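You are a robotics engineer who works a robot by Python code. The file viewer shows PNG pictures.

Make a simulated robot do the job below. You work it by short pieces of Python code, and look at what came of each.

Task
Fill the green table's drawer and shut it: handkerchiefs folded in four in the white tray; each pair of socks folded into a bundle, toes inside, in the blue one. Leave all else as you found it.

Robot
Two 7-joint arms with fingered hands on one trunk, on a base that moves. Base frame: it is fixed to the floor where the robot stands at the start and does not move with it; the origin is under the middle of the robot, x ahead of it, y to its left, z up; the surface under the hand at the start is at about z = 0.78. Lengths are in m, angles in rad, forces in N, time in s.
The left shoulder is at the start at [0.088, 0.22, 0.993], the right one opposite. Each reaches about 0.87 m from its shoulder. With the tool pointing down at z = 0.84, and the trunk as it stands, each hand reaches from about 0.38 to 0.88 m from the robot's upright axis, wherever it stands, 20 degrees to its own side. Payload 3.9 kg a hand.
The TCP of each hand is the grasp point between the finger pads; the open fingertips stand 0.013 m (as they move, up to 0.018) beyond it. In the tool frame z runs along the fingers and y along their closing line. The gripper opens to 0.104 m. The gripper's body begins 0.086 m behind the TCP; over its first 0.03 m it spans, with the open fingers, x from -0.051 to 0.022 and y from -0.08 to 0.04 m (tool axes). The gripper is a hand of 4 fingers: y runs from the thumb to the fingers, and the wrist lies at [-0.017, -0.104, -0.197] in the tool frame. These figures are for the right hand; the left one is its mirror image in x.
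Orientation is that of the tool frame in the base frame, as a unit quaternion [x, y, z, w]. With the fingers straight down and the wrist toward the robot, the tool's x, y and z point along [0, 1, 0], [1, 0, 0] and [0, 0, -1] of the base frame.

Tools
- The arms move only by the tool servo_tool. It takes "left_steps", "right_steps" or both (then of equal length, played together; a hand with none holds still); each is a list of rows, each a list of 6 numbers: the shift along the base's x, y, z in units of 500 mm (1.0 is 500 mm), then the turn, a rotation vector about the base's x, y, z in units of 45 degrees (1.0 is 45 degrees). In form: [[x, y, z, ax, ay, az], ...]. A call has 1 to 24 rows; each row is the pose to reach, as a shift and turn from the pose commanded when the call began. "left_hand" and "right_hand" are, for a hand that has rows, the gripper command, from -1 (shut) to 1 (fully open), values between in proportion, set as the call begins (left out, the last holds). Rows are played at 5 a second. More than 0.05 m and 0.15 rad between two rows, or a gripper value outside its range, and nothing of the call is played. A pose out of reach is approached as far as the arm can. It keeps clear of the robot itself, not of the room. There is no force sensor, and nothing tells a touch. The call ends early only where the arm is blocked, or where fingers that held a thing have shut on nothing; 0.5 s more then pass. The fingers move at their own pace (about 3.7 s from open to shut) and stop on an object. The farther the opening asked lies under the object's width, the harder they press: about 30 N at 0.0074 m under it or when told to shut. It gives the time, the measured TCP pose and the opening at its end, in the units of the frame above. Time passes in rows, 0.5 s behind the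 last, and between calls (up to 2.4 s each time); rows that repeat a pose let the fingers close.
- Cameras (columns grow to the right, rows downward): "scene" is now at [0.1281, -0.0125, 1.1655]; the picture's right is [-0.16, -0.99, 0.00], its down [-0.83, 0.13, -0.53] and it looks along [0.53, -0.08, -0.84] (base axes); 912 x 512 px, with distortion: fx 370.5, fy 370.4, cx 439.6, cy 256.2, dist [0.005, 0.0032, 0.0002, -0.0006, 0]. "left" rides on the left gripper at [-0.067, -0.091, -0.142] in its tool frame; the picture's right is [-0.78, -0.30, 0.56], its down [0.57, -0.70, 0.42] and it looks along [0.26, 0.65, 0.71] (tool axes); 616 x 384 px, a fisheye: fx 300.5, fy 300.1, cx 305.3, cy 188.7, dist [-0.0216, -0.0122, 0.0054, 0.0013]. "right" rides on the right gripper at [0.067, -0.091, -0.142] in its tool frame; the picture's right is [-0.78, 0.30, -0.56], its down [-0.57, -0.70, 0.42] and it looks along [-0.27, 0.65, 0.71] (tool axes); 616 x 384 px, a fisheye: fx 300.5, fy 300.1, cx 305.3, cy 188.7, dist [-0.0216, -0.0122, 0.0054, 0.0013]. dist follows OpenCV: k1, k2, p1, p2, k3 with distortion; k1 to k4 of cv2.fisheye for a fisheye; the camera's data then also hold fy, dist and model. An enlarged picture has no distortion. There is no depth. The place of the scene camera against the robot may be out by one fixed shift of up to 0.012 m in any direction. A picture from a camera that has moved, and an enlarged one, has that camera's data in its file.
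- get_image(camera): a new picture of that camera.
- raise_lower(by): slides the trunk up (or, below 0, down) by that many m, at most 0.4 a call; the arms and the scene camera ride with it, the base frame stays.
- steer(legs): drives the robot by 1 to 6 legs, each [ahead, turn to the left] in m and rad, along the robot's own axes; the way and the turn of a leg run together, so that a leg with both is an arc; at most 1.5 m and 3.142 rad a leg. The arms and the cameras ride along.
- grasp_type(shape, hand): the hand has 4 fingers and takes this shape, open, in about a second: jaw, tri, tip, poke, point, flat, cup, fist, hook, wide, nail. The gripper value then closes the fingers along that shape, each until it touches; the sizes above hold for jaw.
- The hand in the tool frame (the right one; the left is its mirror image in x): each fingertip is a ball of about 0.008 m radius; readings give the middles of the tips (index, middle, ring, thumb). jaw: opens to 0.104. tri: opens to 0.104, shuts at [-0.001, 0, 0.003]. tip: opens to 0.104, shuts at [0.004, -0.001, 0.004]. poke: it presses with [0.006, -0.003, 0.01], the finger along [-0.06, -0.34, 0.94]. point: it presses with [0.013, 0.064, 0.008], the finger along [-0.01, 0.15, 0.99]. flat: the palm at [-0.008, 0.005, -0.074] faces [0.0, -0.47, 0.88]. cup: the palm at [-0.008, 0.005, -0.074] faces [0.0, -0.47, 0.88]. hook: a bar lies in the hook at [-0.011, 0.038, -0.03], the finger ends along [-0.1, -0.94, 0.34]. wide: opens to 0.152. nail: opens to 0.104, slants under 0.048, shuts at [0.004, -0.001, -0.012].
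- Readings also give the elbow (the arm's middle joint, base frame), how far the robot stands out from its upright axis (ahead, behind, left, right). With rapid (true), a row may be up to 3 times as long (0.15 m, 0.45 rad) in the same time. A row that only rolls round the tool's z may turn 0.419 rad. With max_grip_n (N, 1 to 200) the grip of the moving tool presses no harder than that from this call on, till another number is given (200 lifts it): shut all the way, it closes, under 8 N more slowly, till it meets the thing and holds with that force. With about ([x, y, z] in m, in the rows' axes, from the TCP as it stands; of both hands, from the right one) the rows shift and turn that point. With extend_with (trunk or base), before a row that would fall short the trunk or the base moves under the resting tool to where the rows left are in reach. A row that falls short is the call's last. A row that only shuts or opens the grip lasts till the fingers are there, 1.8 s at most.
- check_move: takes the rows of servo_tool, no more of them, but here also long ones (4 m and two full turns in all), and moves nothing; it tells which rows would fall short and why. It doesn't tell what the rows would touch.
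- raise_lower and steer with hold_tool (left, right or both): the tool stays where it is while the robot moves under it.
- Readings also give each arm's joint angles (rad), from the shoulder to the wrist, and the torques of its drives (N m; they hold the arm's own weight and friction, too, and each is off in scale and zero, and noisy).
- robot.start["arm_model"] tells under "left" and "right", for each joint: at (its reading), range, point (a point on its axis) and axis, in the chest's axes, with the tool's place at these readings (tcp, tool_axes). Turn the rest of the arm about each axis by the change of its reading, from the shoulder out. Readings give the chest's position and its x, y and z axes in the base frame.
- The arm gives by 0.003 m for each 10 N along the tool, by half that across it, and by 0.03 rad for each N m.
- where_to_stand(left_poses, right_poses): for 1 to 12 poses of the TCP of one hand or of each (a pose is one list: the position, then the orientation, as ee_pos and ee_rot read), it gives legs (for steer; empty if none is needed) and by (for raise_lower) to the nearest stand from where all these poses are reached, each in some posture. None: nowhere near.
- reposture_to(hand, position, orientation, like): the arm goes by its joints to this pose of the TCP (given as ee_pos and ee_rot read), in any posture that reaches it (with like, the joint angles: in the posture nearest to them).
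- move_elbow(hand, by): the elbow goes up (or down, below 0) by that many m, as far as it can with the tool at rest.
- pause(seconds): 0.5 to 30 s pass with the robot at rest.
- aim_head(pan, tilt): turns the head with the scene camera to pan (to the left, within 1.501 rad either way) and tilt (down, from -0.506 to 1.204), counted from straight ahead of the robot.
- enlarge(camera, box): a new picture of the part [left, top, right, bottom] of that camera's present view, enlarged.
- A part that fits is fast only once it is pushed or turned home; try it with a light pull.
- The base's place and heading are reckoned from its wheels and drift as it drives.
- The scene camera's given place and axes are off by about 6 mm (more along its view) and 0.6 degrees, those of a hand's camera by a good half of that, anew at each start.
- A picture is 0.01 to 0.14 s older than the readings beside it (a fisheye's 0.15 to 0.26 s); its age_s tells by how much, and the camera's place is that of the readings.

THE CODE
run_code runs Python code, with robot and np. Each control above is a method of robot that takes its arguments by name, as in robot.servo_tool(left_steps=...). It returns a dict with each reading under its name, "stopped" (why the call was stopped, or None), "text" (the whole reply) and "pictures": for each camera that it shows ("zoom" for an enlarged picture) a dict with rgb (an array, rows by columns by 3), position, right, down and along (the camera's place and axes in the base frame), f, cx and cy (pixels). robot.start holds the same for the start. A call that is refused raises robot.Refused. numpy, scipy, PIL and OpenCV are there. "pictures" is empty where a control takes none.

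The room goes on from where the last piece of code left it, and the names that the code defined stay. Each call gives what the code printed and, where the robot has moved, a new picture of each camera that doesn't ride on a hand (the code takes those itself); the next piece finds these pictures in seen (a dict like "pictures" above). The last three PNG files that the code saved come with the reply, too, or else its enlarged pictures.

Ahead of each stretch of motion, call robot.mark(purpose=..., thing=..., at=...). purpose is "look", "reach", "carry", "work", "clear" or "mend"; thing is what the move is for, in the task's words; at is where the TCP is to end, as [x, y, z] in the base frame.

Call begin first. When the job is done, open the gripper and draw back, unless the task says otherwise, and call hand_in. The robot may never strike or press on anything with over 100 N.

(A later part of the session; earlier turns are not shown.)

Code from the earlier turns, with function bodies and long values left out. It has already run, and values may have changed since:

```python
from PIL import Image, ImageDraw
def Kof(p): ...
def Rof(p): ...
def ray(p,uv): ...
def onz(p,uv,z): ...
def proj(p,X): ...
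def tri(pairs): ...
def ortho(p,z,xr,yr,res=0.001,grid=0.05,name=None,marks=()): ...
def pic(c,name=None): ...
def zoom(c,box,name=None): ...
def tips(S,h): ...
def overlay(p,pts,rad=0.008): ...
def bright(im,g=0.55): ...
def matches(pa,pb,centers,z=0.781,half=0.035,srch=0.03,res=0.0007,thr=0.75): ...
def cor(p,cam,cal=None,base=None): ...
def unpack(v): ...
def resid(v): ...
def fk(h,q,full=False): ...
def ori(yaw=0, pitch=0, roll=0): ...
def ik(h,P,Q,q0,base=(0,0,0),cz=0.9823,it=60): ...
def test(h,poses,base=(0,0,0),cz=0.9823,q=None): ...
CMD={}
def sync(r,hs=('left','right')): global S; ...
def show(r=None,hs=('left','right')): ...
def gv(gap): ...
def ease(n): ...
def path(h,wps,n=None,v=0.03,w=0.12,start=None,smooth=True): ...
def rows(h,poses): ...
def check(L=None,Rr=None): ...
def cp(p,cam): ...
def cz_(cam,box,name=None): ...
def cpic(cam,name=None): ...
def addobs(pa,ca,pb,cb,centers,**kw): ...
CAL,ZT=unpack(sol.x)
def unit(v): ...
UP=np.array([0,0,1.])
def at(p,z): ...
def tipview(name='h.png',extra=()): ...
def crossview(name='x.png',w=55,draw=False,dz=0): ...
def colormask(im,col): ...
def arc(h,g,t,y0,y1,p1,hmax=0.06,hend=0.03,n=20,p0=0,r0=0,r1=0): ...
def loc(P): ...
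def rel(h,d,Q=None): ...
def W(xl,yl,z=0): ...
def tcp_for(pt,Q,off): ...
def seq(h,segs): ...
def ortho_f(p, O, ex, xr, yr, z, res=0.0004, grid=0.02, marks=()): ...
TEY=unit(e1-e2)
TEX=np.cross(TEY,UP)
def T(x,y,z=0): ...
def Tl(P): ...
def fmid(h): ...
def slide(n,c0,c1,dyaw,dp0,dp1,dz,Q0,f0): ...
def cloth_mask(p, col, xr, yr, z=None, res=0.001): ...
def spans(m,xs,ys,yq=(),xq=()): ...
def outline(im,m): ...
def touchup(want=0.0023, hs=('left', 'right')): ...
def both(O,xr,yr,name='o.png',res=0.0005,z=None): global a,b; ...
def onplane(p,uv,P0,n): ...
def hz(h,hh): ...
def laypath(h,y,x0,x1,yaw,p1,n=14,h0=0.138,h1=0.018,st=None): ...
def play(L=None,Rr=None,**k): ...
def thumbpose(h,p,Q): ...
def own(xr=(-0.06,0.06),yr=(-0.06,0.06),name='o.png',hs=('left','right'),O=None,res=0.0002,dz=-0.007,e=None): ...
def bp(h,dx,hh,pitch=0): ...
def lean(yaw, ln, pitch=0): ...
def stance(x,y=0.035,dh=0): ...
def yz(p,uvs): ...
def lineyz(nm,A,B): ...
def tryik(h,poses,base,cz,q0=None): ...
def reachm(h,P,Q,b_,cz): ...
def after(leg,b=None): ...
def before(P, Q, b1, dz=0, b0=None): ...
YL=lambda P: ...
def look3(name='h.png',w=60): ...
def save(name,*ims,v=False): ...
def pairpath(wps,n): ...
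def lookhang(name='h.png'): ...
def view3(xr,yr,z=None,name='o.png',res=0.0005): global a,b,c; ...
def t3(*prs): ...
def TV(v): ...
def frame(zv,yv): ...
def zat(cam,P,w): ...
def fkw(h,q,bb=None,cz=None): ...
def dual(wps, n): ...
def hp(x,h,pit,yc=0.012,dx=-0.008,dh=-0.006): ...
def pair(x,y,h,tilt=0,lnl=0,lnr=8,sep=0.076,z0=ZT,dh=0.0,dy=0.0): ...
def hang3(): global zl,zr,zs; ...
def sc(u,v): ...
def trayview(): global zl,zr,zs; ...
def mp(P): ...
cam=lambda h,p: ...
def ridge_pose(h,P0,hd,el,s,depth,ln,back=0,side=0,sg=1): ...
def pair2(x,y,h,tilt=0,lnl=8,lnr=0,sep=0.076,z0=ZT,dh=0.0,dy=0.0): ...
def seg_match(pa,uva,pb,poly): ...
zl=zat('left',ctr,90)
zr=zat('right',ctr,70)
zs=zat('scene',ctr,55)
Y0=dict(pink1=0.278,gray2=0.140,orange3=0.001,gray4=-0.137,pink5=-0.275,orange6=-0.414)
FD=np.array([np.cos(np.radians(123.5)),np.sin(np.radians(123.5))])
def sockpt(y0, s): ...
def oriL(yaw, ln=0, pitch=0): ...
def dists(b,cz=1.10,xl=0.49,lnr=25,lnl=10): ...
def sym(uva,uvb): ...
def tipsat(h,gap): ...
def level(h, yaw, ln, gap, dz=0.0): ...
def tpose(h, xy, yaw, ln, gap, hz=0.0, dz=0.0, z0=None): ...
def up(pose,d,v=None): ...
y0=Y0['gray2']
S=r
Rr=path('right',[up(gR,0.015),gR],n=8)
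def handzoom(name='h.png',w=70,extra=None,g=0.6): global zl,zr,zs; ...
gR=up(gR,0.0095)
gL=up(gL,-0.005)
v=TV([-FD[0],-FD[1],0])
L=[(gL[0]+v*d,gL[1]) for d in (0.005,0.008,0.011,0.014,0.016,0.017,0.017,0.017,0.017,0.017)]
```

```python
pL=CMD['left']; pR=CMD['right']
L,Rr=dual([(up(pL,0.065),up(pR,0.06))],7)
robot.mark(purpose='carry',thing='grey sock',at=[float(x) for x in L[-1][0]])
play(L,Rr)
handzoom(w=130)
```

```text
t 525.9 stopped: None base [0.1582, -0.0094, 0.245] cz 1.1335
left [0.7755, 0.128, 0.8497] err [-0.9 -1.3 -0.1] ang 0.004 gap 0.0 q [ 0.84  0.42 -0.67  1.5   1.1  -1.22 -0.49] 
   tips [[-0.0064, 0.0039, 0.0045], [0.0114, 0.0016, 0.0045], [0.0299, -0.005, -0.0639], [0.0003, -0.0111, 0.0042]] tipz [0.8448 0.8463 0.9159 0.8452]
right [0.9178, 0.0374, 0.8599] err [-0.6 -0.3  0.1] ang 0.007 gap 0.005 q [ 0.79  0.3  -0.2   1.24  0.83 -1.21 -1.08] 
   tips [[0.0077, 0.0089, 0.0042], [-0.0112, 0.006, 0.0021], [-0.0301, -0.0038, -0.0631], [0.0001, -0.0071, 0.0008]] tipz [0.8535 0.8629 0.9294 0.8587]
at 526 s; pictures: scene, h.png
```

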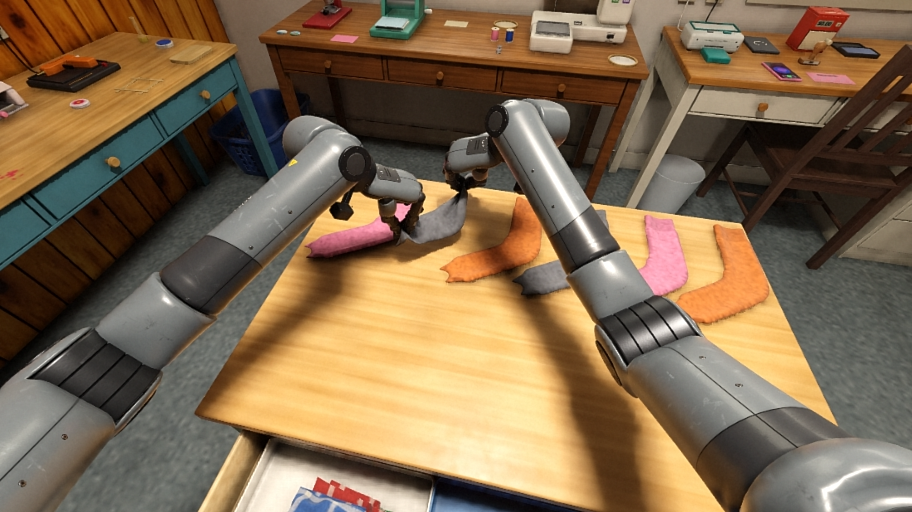

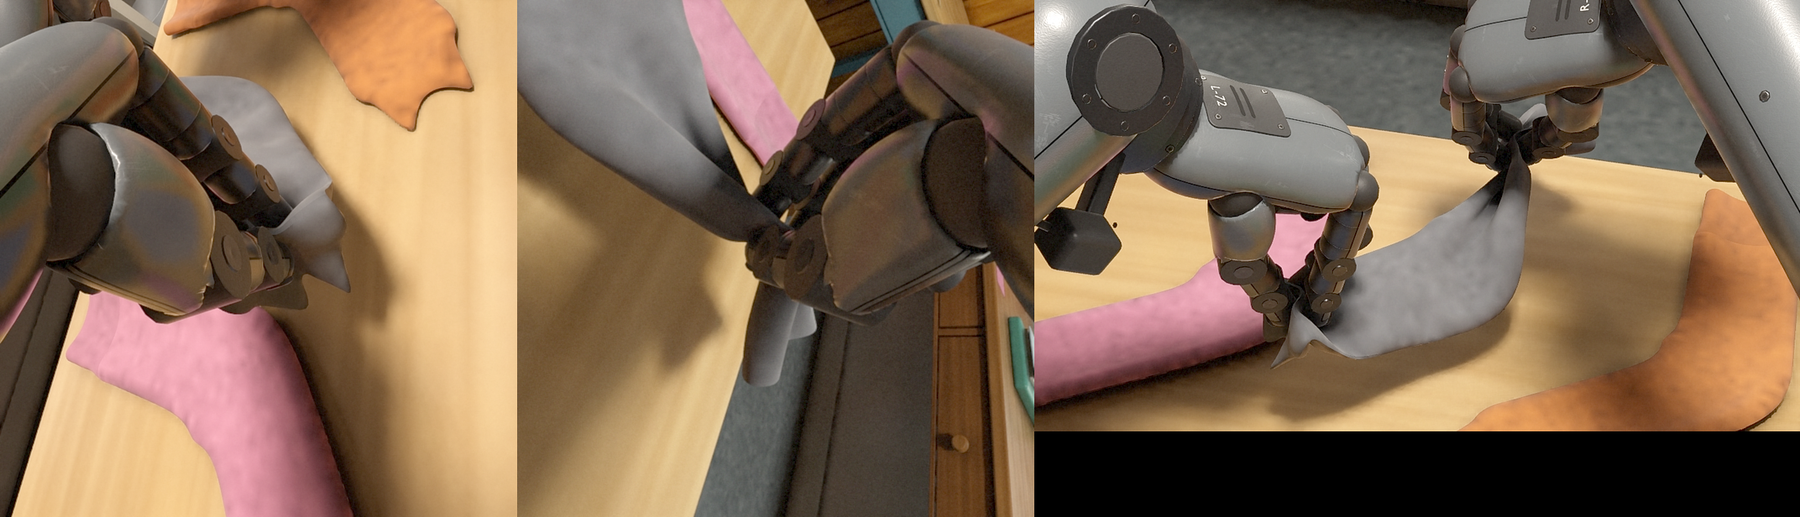

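```python
sh=TEY*(Y0['gray4']-Y0['gray2'])
wA=(up(pL,0.07,sh*0.5),up(pR,0.065,sh*0.5)); wB=(up(pL,0.05,sh),up(pR,0.045,sh))
L,Rr=dual([wA,wB],14)
robot.mark(purpose='carry',thing='grey sock',at=[float(x) for x in pL[0]+sh])
play(L,Rr)
handzoom(w=150)
view3((0.28,0.60),(-0.21,0.06),z=ZT+0.004,res=0.0005)
```

```text
t 529.3 stopped: None base [0.1582, -0.0094, 0.245] cz 1.1337
left [0.7541, -0.1475, 0.835] err [-0.4 -0.7  0.2] ang 0.003 gap 0.0 q [ 1.15 -0.05 -1.07  1.14  0.92 -0.96 -0.04] 
   tips [[-0.0064, 0.0039, 0.0045], [0.0106, 0.0023, 0.0056], [0.0299, -0.005, -0.0639], [0.0003, -0.0111, 0.0042]] tipz [0.8301 0.8304 0.9011 0.8305]
right [0.8961, -0.2394, 0.8454] err [-0.4 -1.   0.6] ang 0.003 gap 0.005 q [ 0.51  0.64  0.18  1.34  1.17 -1.44 -1.46] 
   tips [[0.0077, 0.0089, 0.0042], [-0.0112, 0.006, 0.0021], [-0.0301, -0.0038, -0.0631], [0.0001, -0.0071, 0.0008]] tipz [0.839  0.8484 0.9149 0.8442]
at 532 s; pictures: scene, h.png, o.png
```

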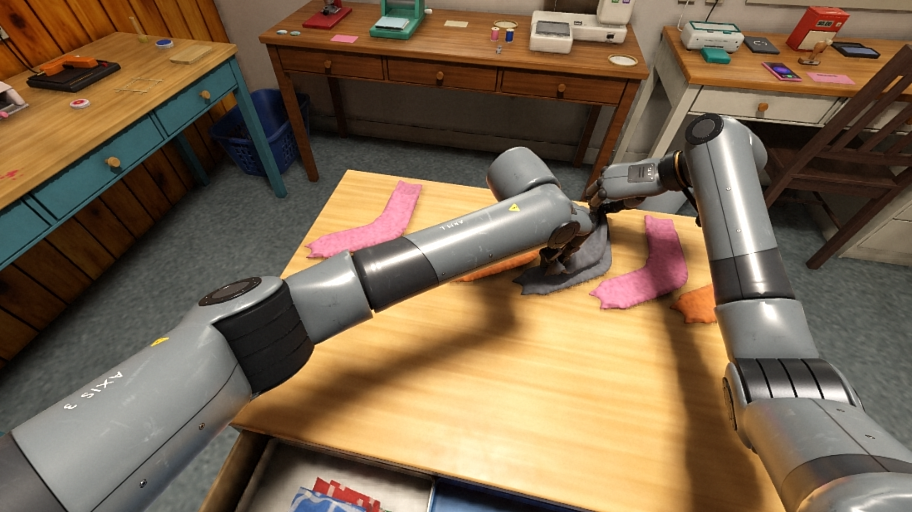

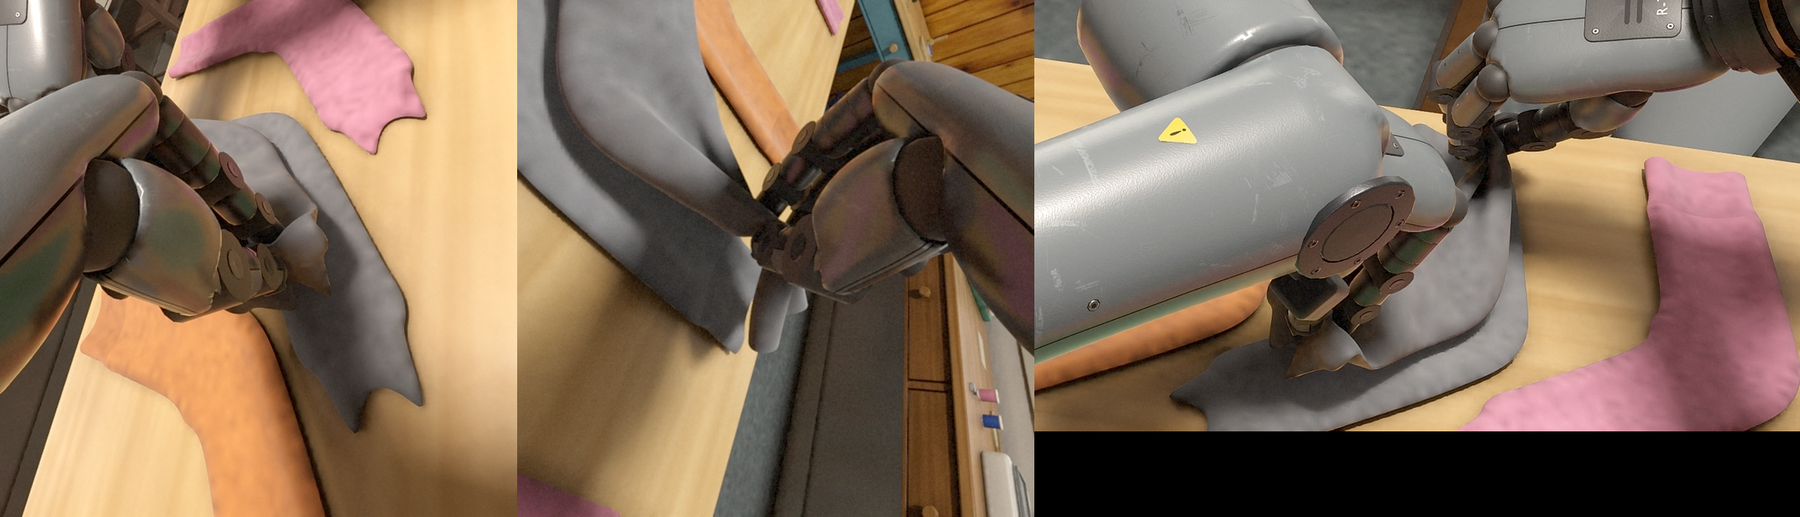

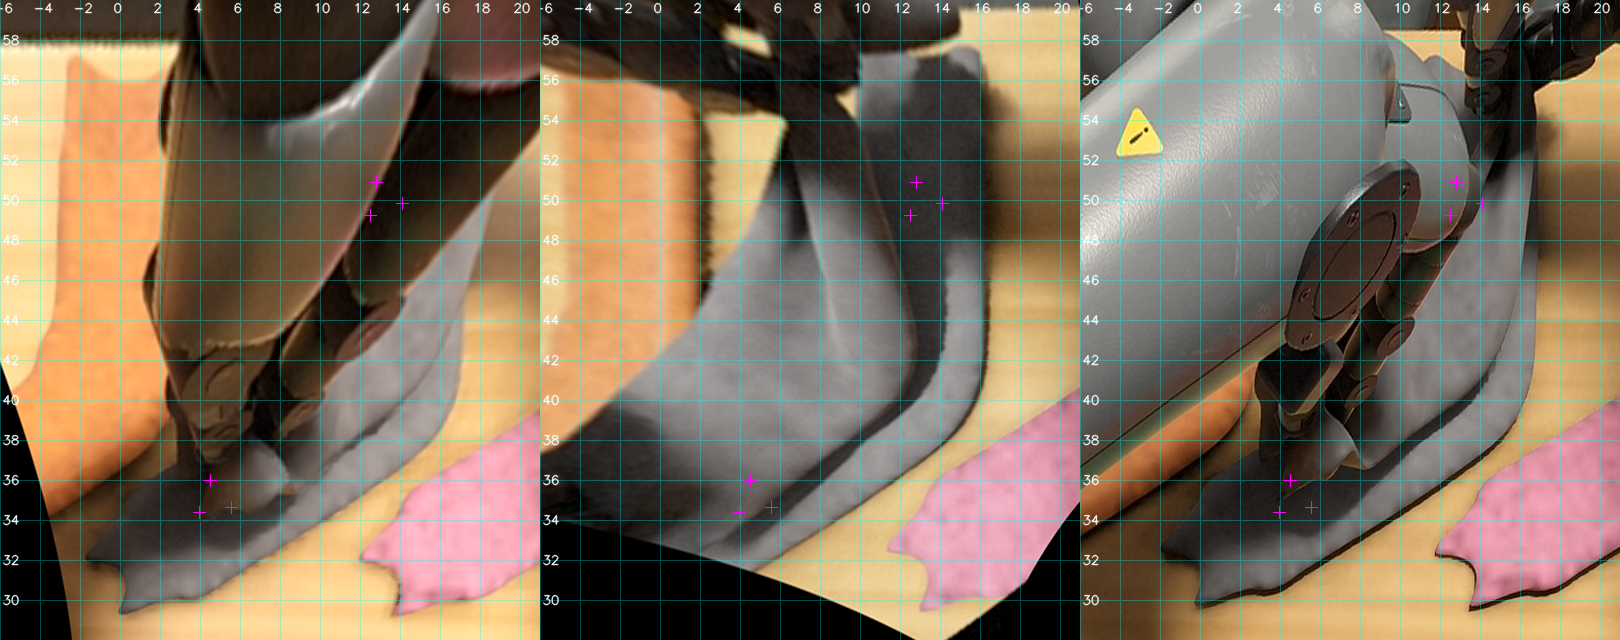

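```python
ow=TV([-0.47,-0.88,0])
w1=(up(pL,0.033,sh+ow*0.011),up(pR,0.028,sh+ow*0.011)); w2=(up(pL,0.013,sh+ow*0.001),up(pR,0.010,sh+ow*0.001))
L,Rr=dual([w1,w2],7)
play(L,Rr,quiet=True)
robot.mark(purpose='clear',thing='grey sock',at=[float(x) for x in w2[0][0]-v*0.017+UP*0.02])
n=11
L=[(w2[0][0]-v*d+UP*u,w2[0][1]) for d,u in zip((0.005,0.008,0.011,0.014,0.016,0.017,0.017,0.017,0.017,0.017,0.017),(0,0,0,0,0,0,0,0.004,0.012,0.018,0.02))]
Rr=[(w2[1][0]+UP*u,w2[1][1]) for u in (0,0,0,0,0,0,0,0.002,0.008,0.018,0.03)]
play(L,Rr,gl=0.046,gr=0.066)
handzoom(w=130)
view3((0.28,0.60),(-0.21,0.06),z=ZT+0.006,res=0.0005)
```

```text
t 538.9 stopped: None base [0.1582, -0.0094, 0.245] cz 1.1333
left [0.7458, -0.1338, 0.8181] err [ 0.  -1.   0.3] ang 0.003 gap 0.0445 q [ 1.17  0.05 -1.2   1.23  0.98 -0.88  0.04] 
   tips [[-0.0103, 0.0314, 0.0046], [0.0111, 0.0312, 0.004], [0.0305, -0.007, -0.0544], [0.0006, -0.032, 0.003]] tipz [0.8135 0.816  0.8748 0.8142]
right [0.8954, -0.2401, 0.8404] err [-0.6 -0.8  0.6] ang 0.002 gap 0.0648 q [ 0.5   0.64  0.17  1.33  1.17 -1.44 -1.46] 
   tips [[0.0099, 0.0397, 0.0046], [-0.0105, 0.041, 0.0034], [-0.03, -0.0069, -0.0542], [-0.0003, -0.0414, 0.0027]] tipz [0.8347 0.8442 0.9015 0.8354]
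at 539 s; pictures: scene, h.png, o.png
```

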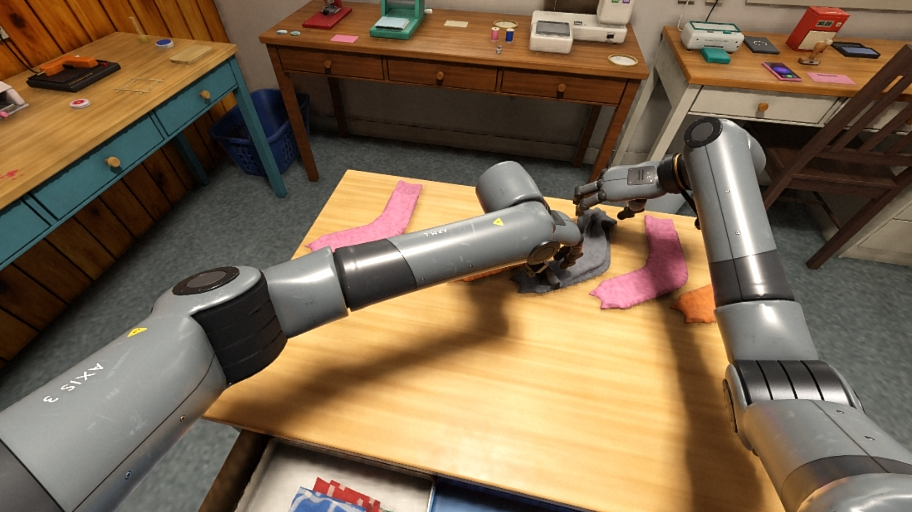

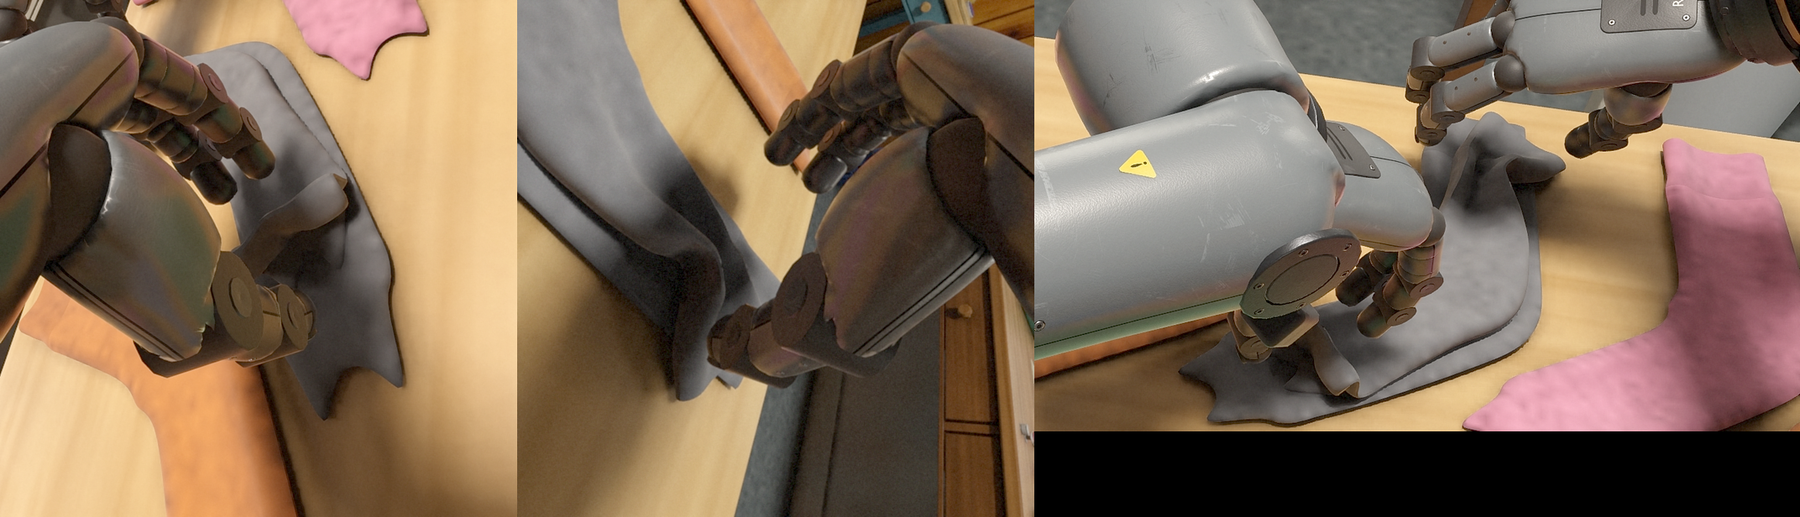

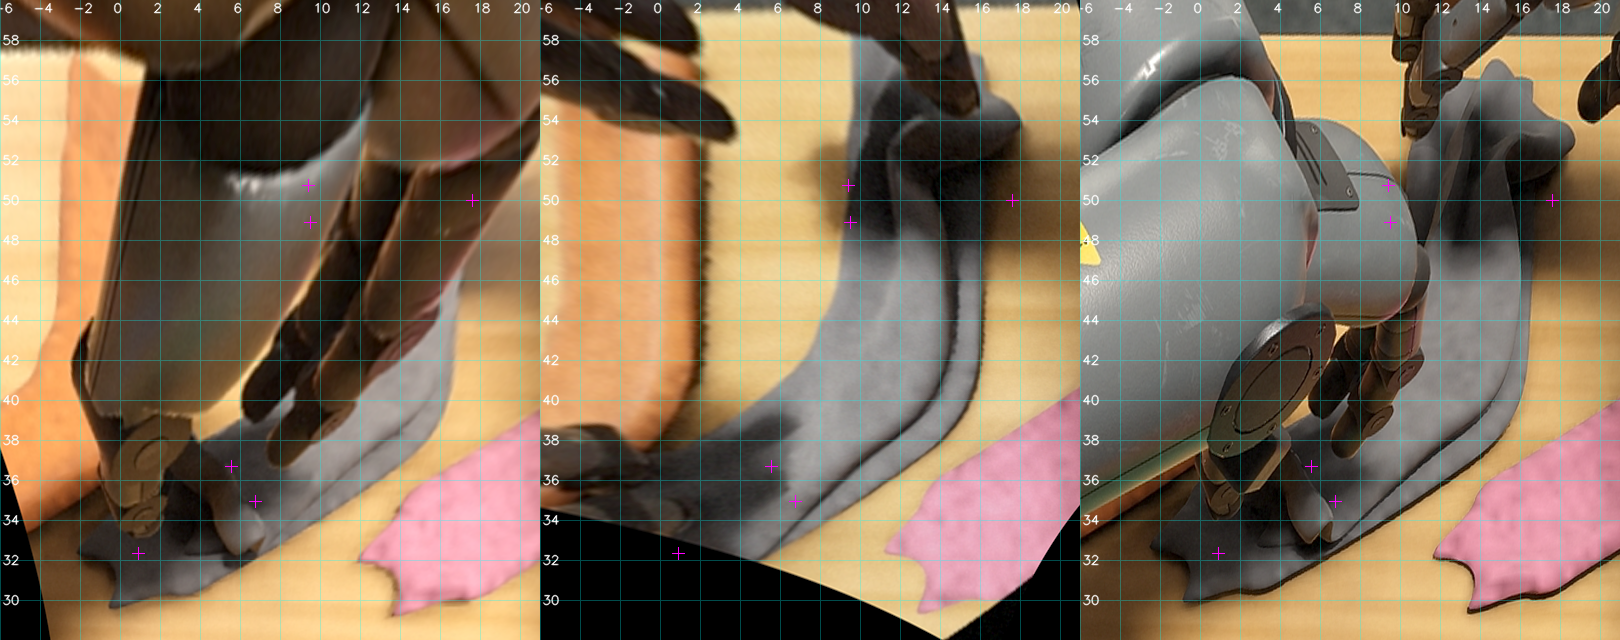

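```python
z1=zat('scene',T(0.52,-0.135,0.79),28); z2=zat('right',T(0.52,-0.135,0.785),75); z3=zat('scene',T(0.335,-0.03,0.785),32); z4=zat('left',T(0.335,-0.03,0.785),65)
a_=np.hstack([bright(z1['rgb'],0.5)[:,100:812],bright(z2['rgb'],0.45)[51:565]]); b_=np.hstack([bright(z3['rgb'],0.5)[:,100:812],bright(z4['rgb'],0.45)[51:565]])
Image.fromarray(np.vstack([a_,b_])).save('h.png')
```

```text
at 539 s; pictures: h.png
```

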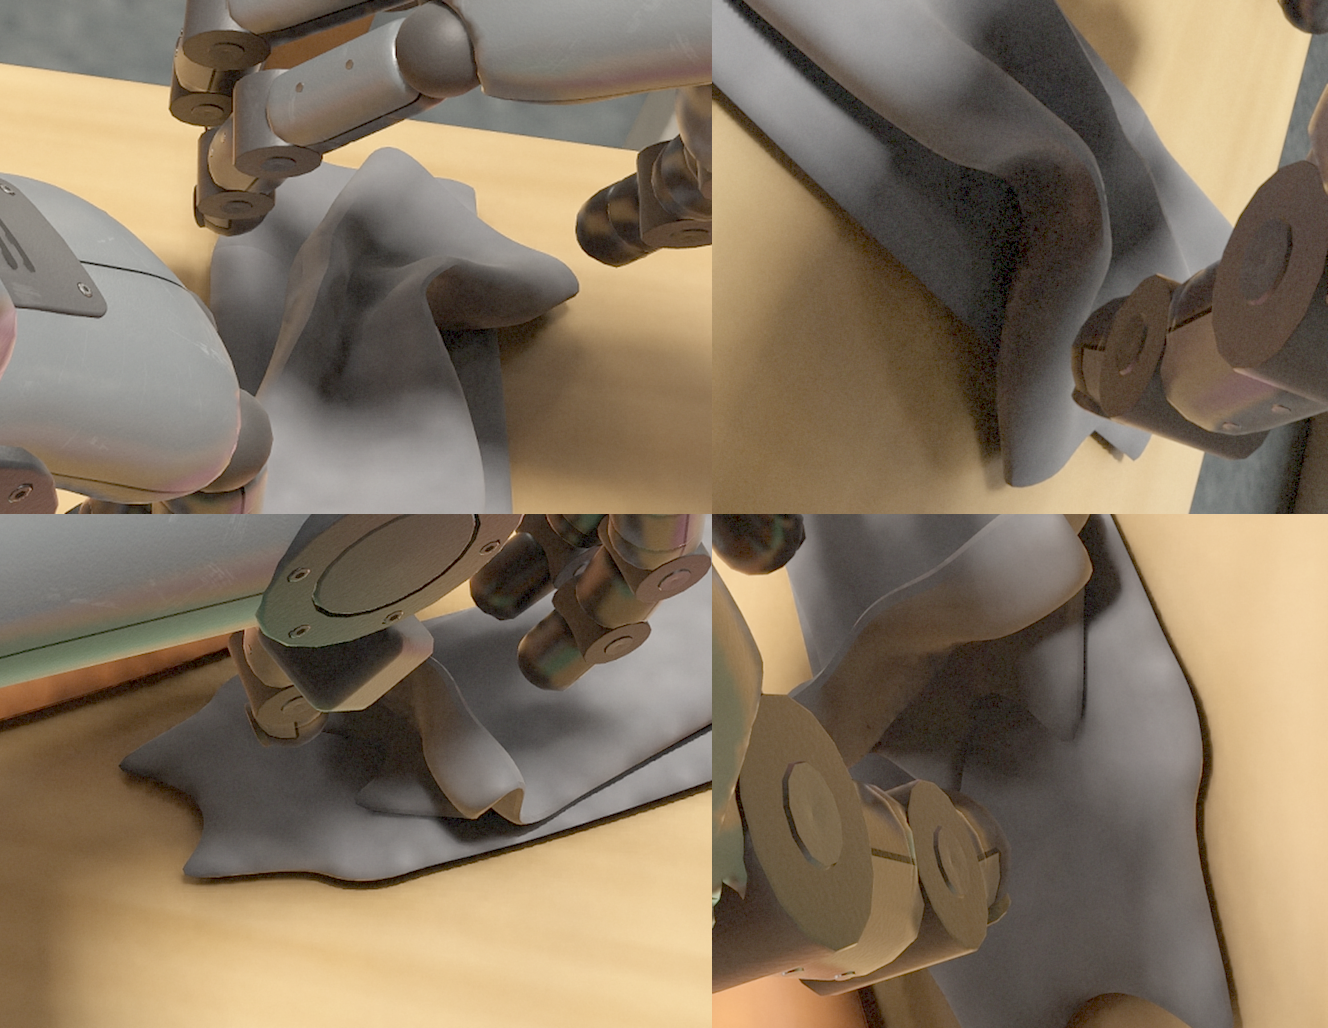

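```python
y0=Y0['gray4']
tp=tips(S,'left')[[0,1,3]]+CAL['left'][6:9]; c=(Tl(tp[:2].mean(0))+Tl(tp[2]))/2; print(c,sockpt(y0,0.05))
gL=tpose('left',c+[-0.002,0.0],-56.5,3,0.0445,hz=-0.002,dz=0.002)
PR,QR=CMD['right']
side=(T(0.30,-0.27,0.90),oriL(65,-10,10))
robot.mark(purpose='reach',thing='grey socks',at=[float(x) for x in gL[0]])
Rr=path('right',[(PR+UP*0.035-TEX*0.02-TEY*0.02,QR),side],n=11)
L=path('left',[gL],n=6); L=L+[L[-1]]*5
play(L,Rr)
handzoom(w=100,extra=np.array(S['left_ee_pos']))
```

```text
[ 0.3407 -0.0352] [ 0.3426 -0.0317]
t 541.6 stopped: None base [0.1582, -0.0094, 0.245] cz 1.1329
left [0.7433, -0.1346, 0.7909] err [-0.5 -1.3  4.3] ang 0.006 gap 0.0468 q [ 1.12  0.03 -1.21  1.18  0.99 -0.82  0.  ] 
   tips [[-0.0103, 0.0314, 0.0046], [0.0111, 0.0312, 0.004], [0.0305, -0.007, -0.0544], [0.0006, -0.032, 0.003]] tipz [0.7875 0.7893 0.8465 0.7861]
right [0.6869, -0.3617, 0.9006] err [-0.5 -0.9  0.6] ang 0.005 gap 0.0648 q [-0.09  0.57  0.73  2.06  1.34 -1.71 -0.94] 
   tips [[0.0108, 0.0403, 0.0043], [-0.0105, 0.041, 0.0034], [-0.03, -0.0069, -0.0542], [-0.0003, -0.0414, 0.0027]] tipz [0.9016 0.9063 0.9572 0.8908]
at 543 s; pictures: scene, h.png
```

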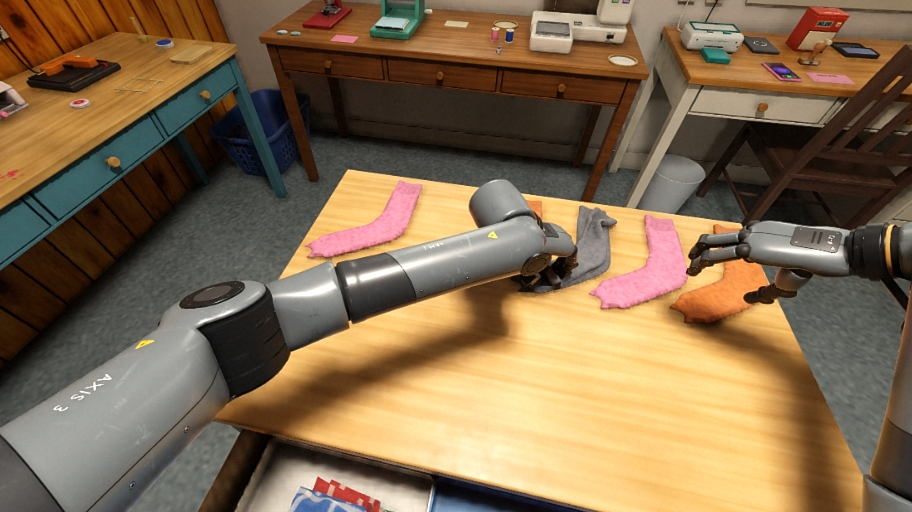

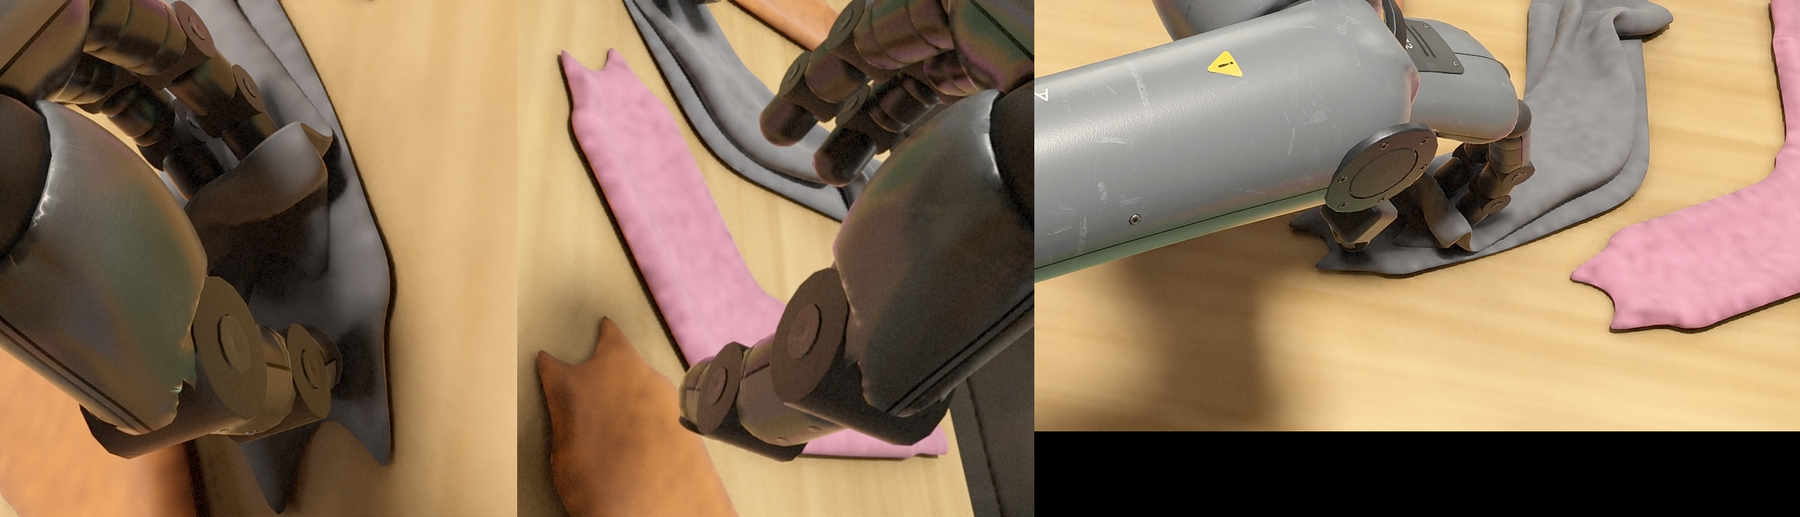

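```python
L=[(gL[0]+v*d,gL[1]) for d in (0.005,0.008,0.011,0.014,0.017,0.019,0.019,0.019,0.019,0.019,0.019)]
robot.mark(purpose='work',thing='grey socks',at=[float(x) for x in L[-1][0]+UP*0.05+v*0.01])
play(L,None,gl=0.0)
pL=CMD['left']
play(path('left',[up(pL,0.05,v*0.012)],n=5),None)
zl=zat('left',np.array(S['left_ee_pos'])-[0,0,0.02],110); zr=zat('right',np.array(S['left_ee_pos'])-[0,0,0.02],55); zs=zat('scene',np.array(S['left_ee_pos'])-[0,0,0.02],50)
save('h.png',bright(zl['rgb'],0.5),bright(zr['rgb'],0.5),bright(zs['rgb'][:,180:800],0.5))
```

```text
t 545.3 stopped: None base [0.1582, -0.0094, 0.245] cz 1.1332
left [0.7523, -0.1521, 0.7908] err [-0.7 -2.2  4.2] ang 0.008 gap 0.0 q [ 1.18 -0.03 -1.24  1.07  1.06 -0.77 -0.01] 
   tips [[-0.0063, 0.0021, 0.0038], [0.0105, 0.0027, 0.0031], [0.0301, -0.0065, -0.0591], [0.0013, -0.0125, 0.0036]] tipz [0.7868 0.7885 0.851  0.7865]
t 546.8 stopped: None base [0.1582, -0.0094, 0.245] cz 1.1332
left [0.7577, -0.1621, 0.8368] err [-1.1 -1.7  0.2] ang 0.004 gap 0.0 q [ 1.26 -0.03 -1.19  1.09  1.09 -0.84  0.  ] 
   tips [[-0.0063, 0.0021, 0.0038], [0.0105, 0.0027, 0.0031], [0.0299, -0.006, -0.0638], [0.0013, -0.0125, 0.0036]] tipz [0.8328 0.8344 0.9017 0.8326]
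at 548 s; pictures: scene, h.png
```

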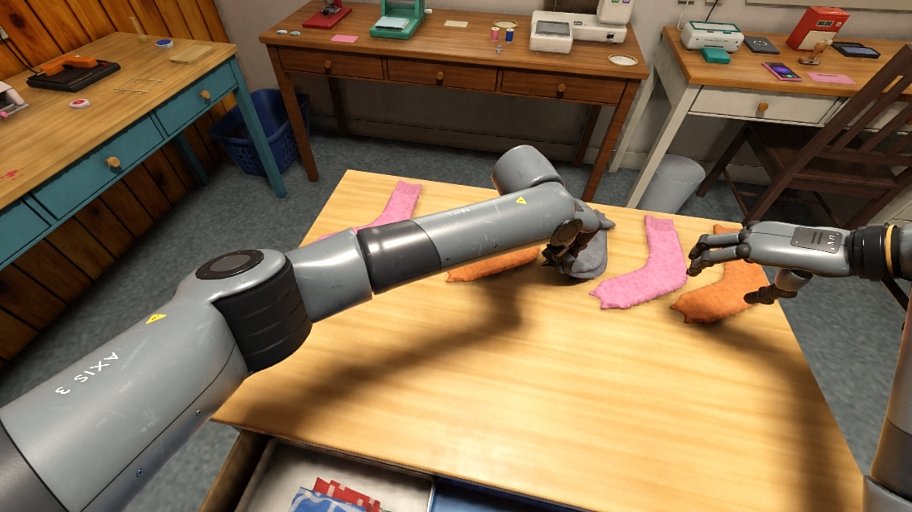

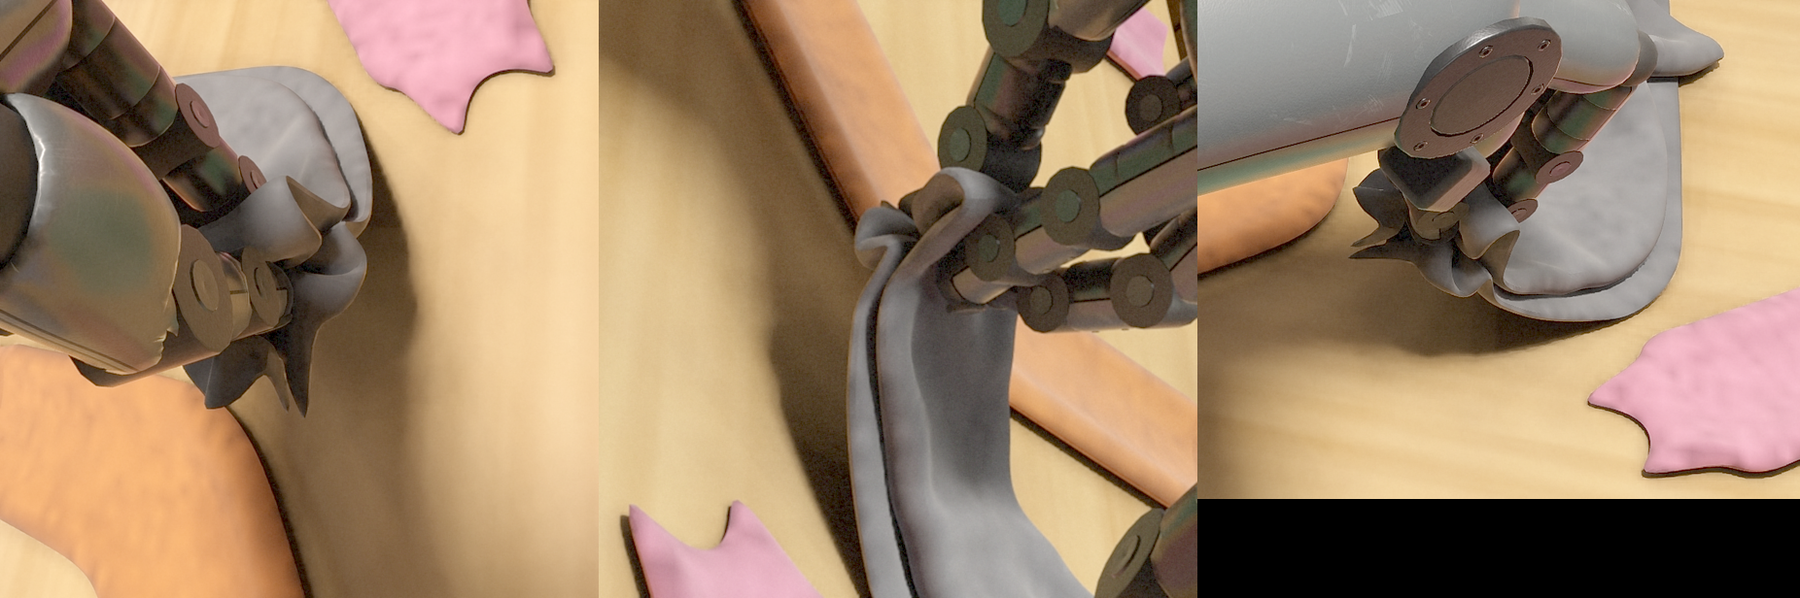

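```python
def fp(h,x,y,hh,yaw,ln=0,pitch=0,z0=None): return (T(x,y,(ZT if z0 is None else z0)+hh)-at(CAL[h][6:9],0),oriL(yaw,ln,pitch))
print(Tl(CMD['left'][0]))
L=path('left',[fp('left',0.325,-0.05,0.085,-45,2),fp('left',0.21,-0.04,0.09,-36,0),fp('left',0.115,0.005,0.09,-36,0)],n=16)
check(L,None)
robot.mark(purpose='carry',thing='grey socks',at=[float(x) for x in L[-1][0]])
play(L,None)
def sockview(ctr,w=(130,75,70),g=0.55,name='h.png'):
    global zl,zr,zs
    zl=zat('left',ctr,w[0]); zr=zat('right',ctr,w[1]); zs=zat('scene',ctr,w[2])
    save(name,bright(zl['rgb'],g),bright(zr['rgb'],g),bright(zs['rgb'][:,180:730],g))
sockview(T(0.21,-0.03,0.80),w=(130,100,70))
view3((0.06,0.42),(-0.16,0.12),z=ZT+0.005,res=0.00055)
```

```text
[ 0.3554 -0.0646]
every row is in reach
left fingertips at the last pose, as now bent (base frame): [[0.522, -0.084, 0.864], [0.534, -0.07, 0.864], [0.54, -0.05, 0.932], [0.516, -0.068, 0.864]]
t 554.1 stopped: None base [0.1582, -0.0094, 0.245] cz 1.1341
left [0.5241, -0.076, 0.8677] err [-0.5 -0.7  0.1] ang 0.002 gap 0.0 q [ 0.92  0.43 -1.34  2.26  0.48 -1.39  0.95] 
   tips [[-0.0063, 0.0021, 0.0038], [0.0105, 0.0027, 0.0031], [0.0299, -0.006, -0.0638], [0.0024, -0.0124, 0.0048]] tipz [0.8639 0.8646 0.9315 0.8629]
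at 554 s; pictures: scene, h.png, o.png
```

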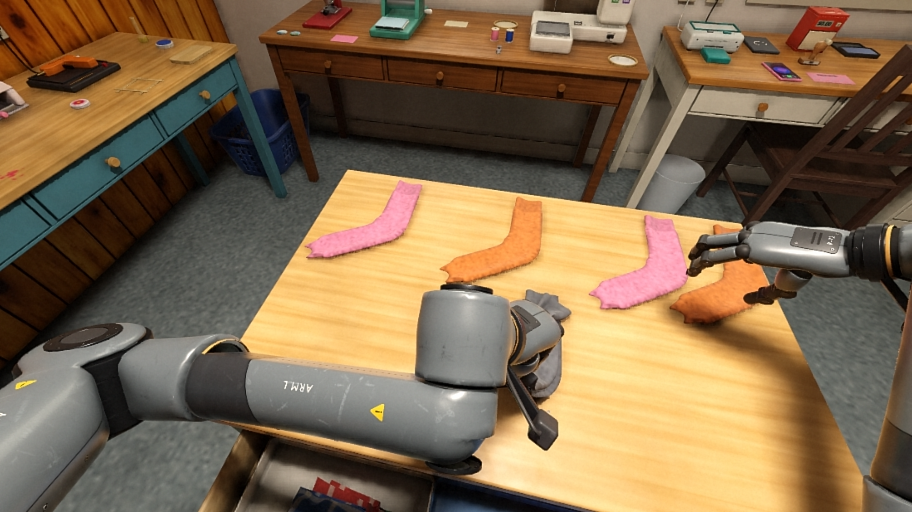

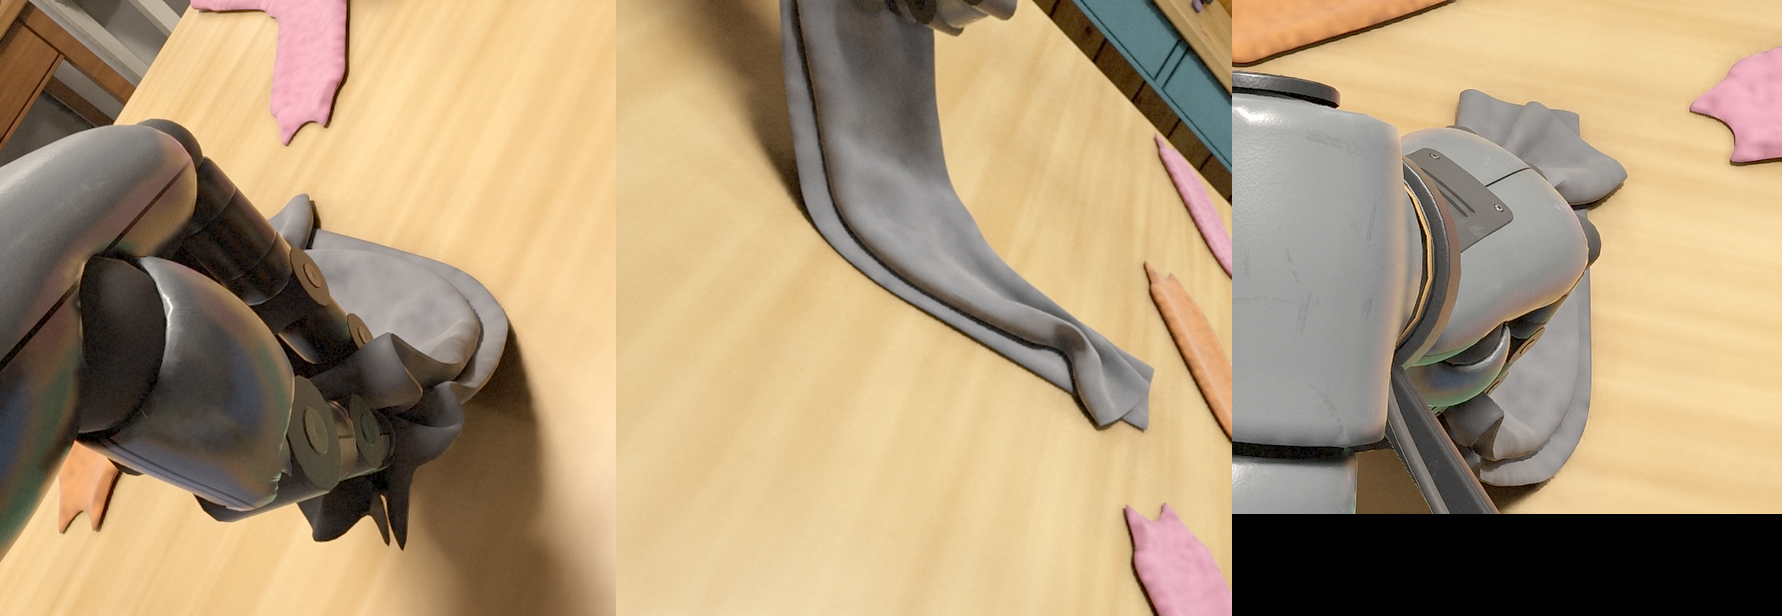

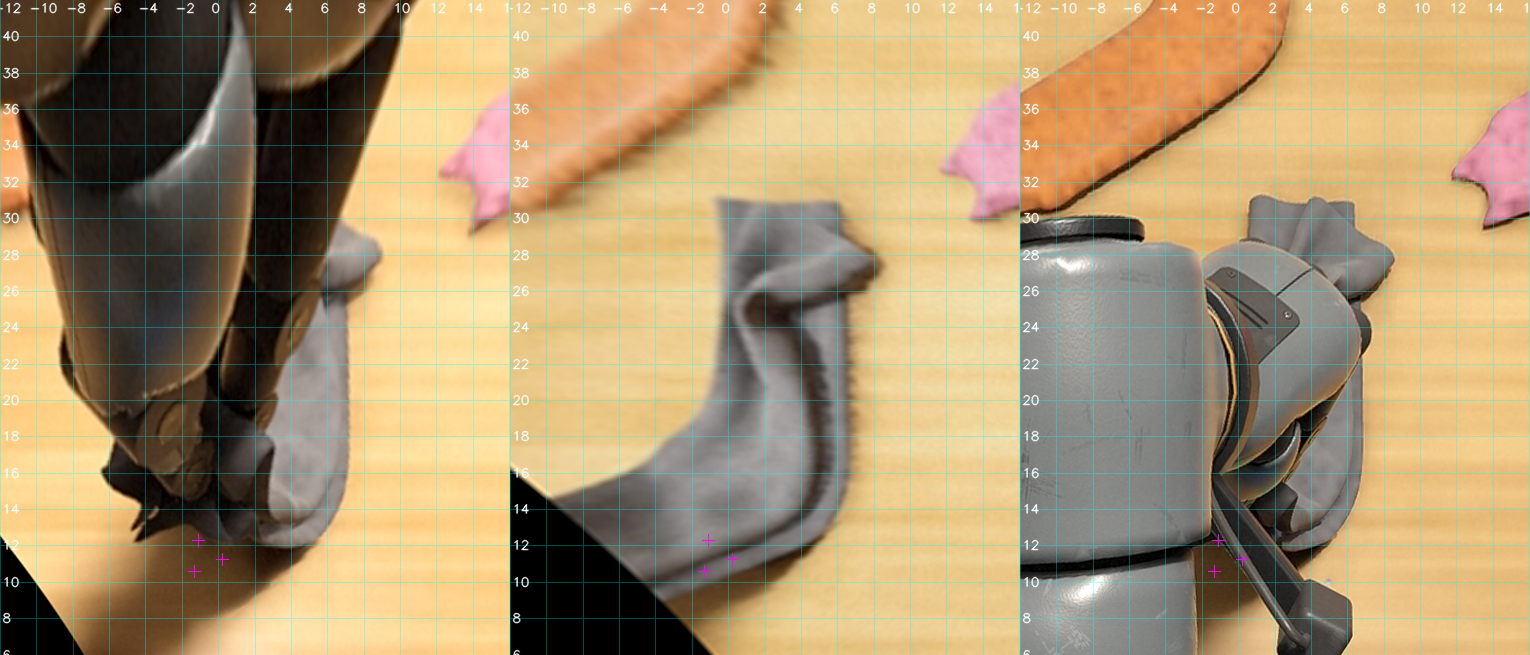

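```python
L=path('left',[fp('left',0.15,-0.016,0.093,-26,0,-8),fp('left',0.195,-0.031,0.07,-12,0,-16),fp('left',0.23,-0.036,0.032,-3,0,-22)],n=12)
check(L,None)
robot.mark(purpose='work',thing='grey socks',at=[float(x) for x in L[-1][0]])
play(L,None)
sockview(T(0.21,-0.03,0.79),w=(130,80,70))
view3((0.06,0.36),(-0.14,0.10),z=ZT+0.007,res=0.0005)
```

```text
every row is in reach
left fingertips at the last pose, as now bent (base frame): [[0.636, -0.133, 0.805], [0.638, -0.115, 0.805], [0.659, -0.099, 0.871], [0.623, -0.123, 0.811]]
t 557.1 stopped: None base [0.1582, -0.0094, 0.245] cz 1.1336
left [0.6356, -0.126, 0.81] err [-0.4 -0.8  0.4] ang 0.004 gap 0.0 q [ 1.13 -0.04 -1.23  1.4   0.8  -1.54  1.19] 
   tips [[-0.0073, 0.0027, 0.0038], [0.0105, 0.0027, 0.0031], [0.0299, -0.006, -0.0638], [0.0025, -0.0129, 0.0043]] tipz [0.8055 0.8061 0.8713 0.8109]
at 557 s; pictures: scene, h.png, o.png
```

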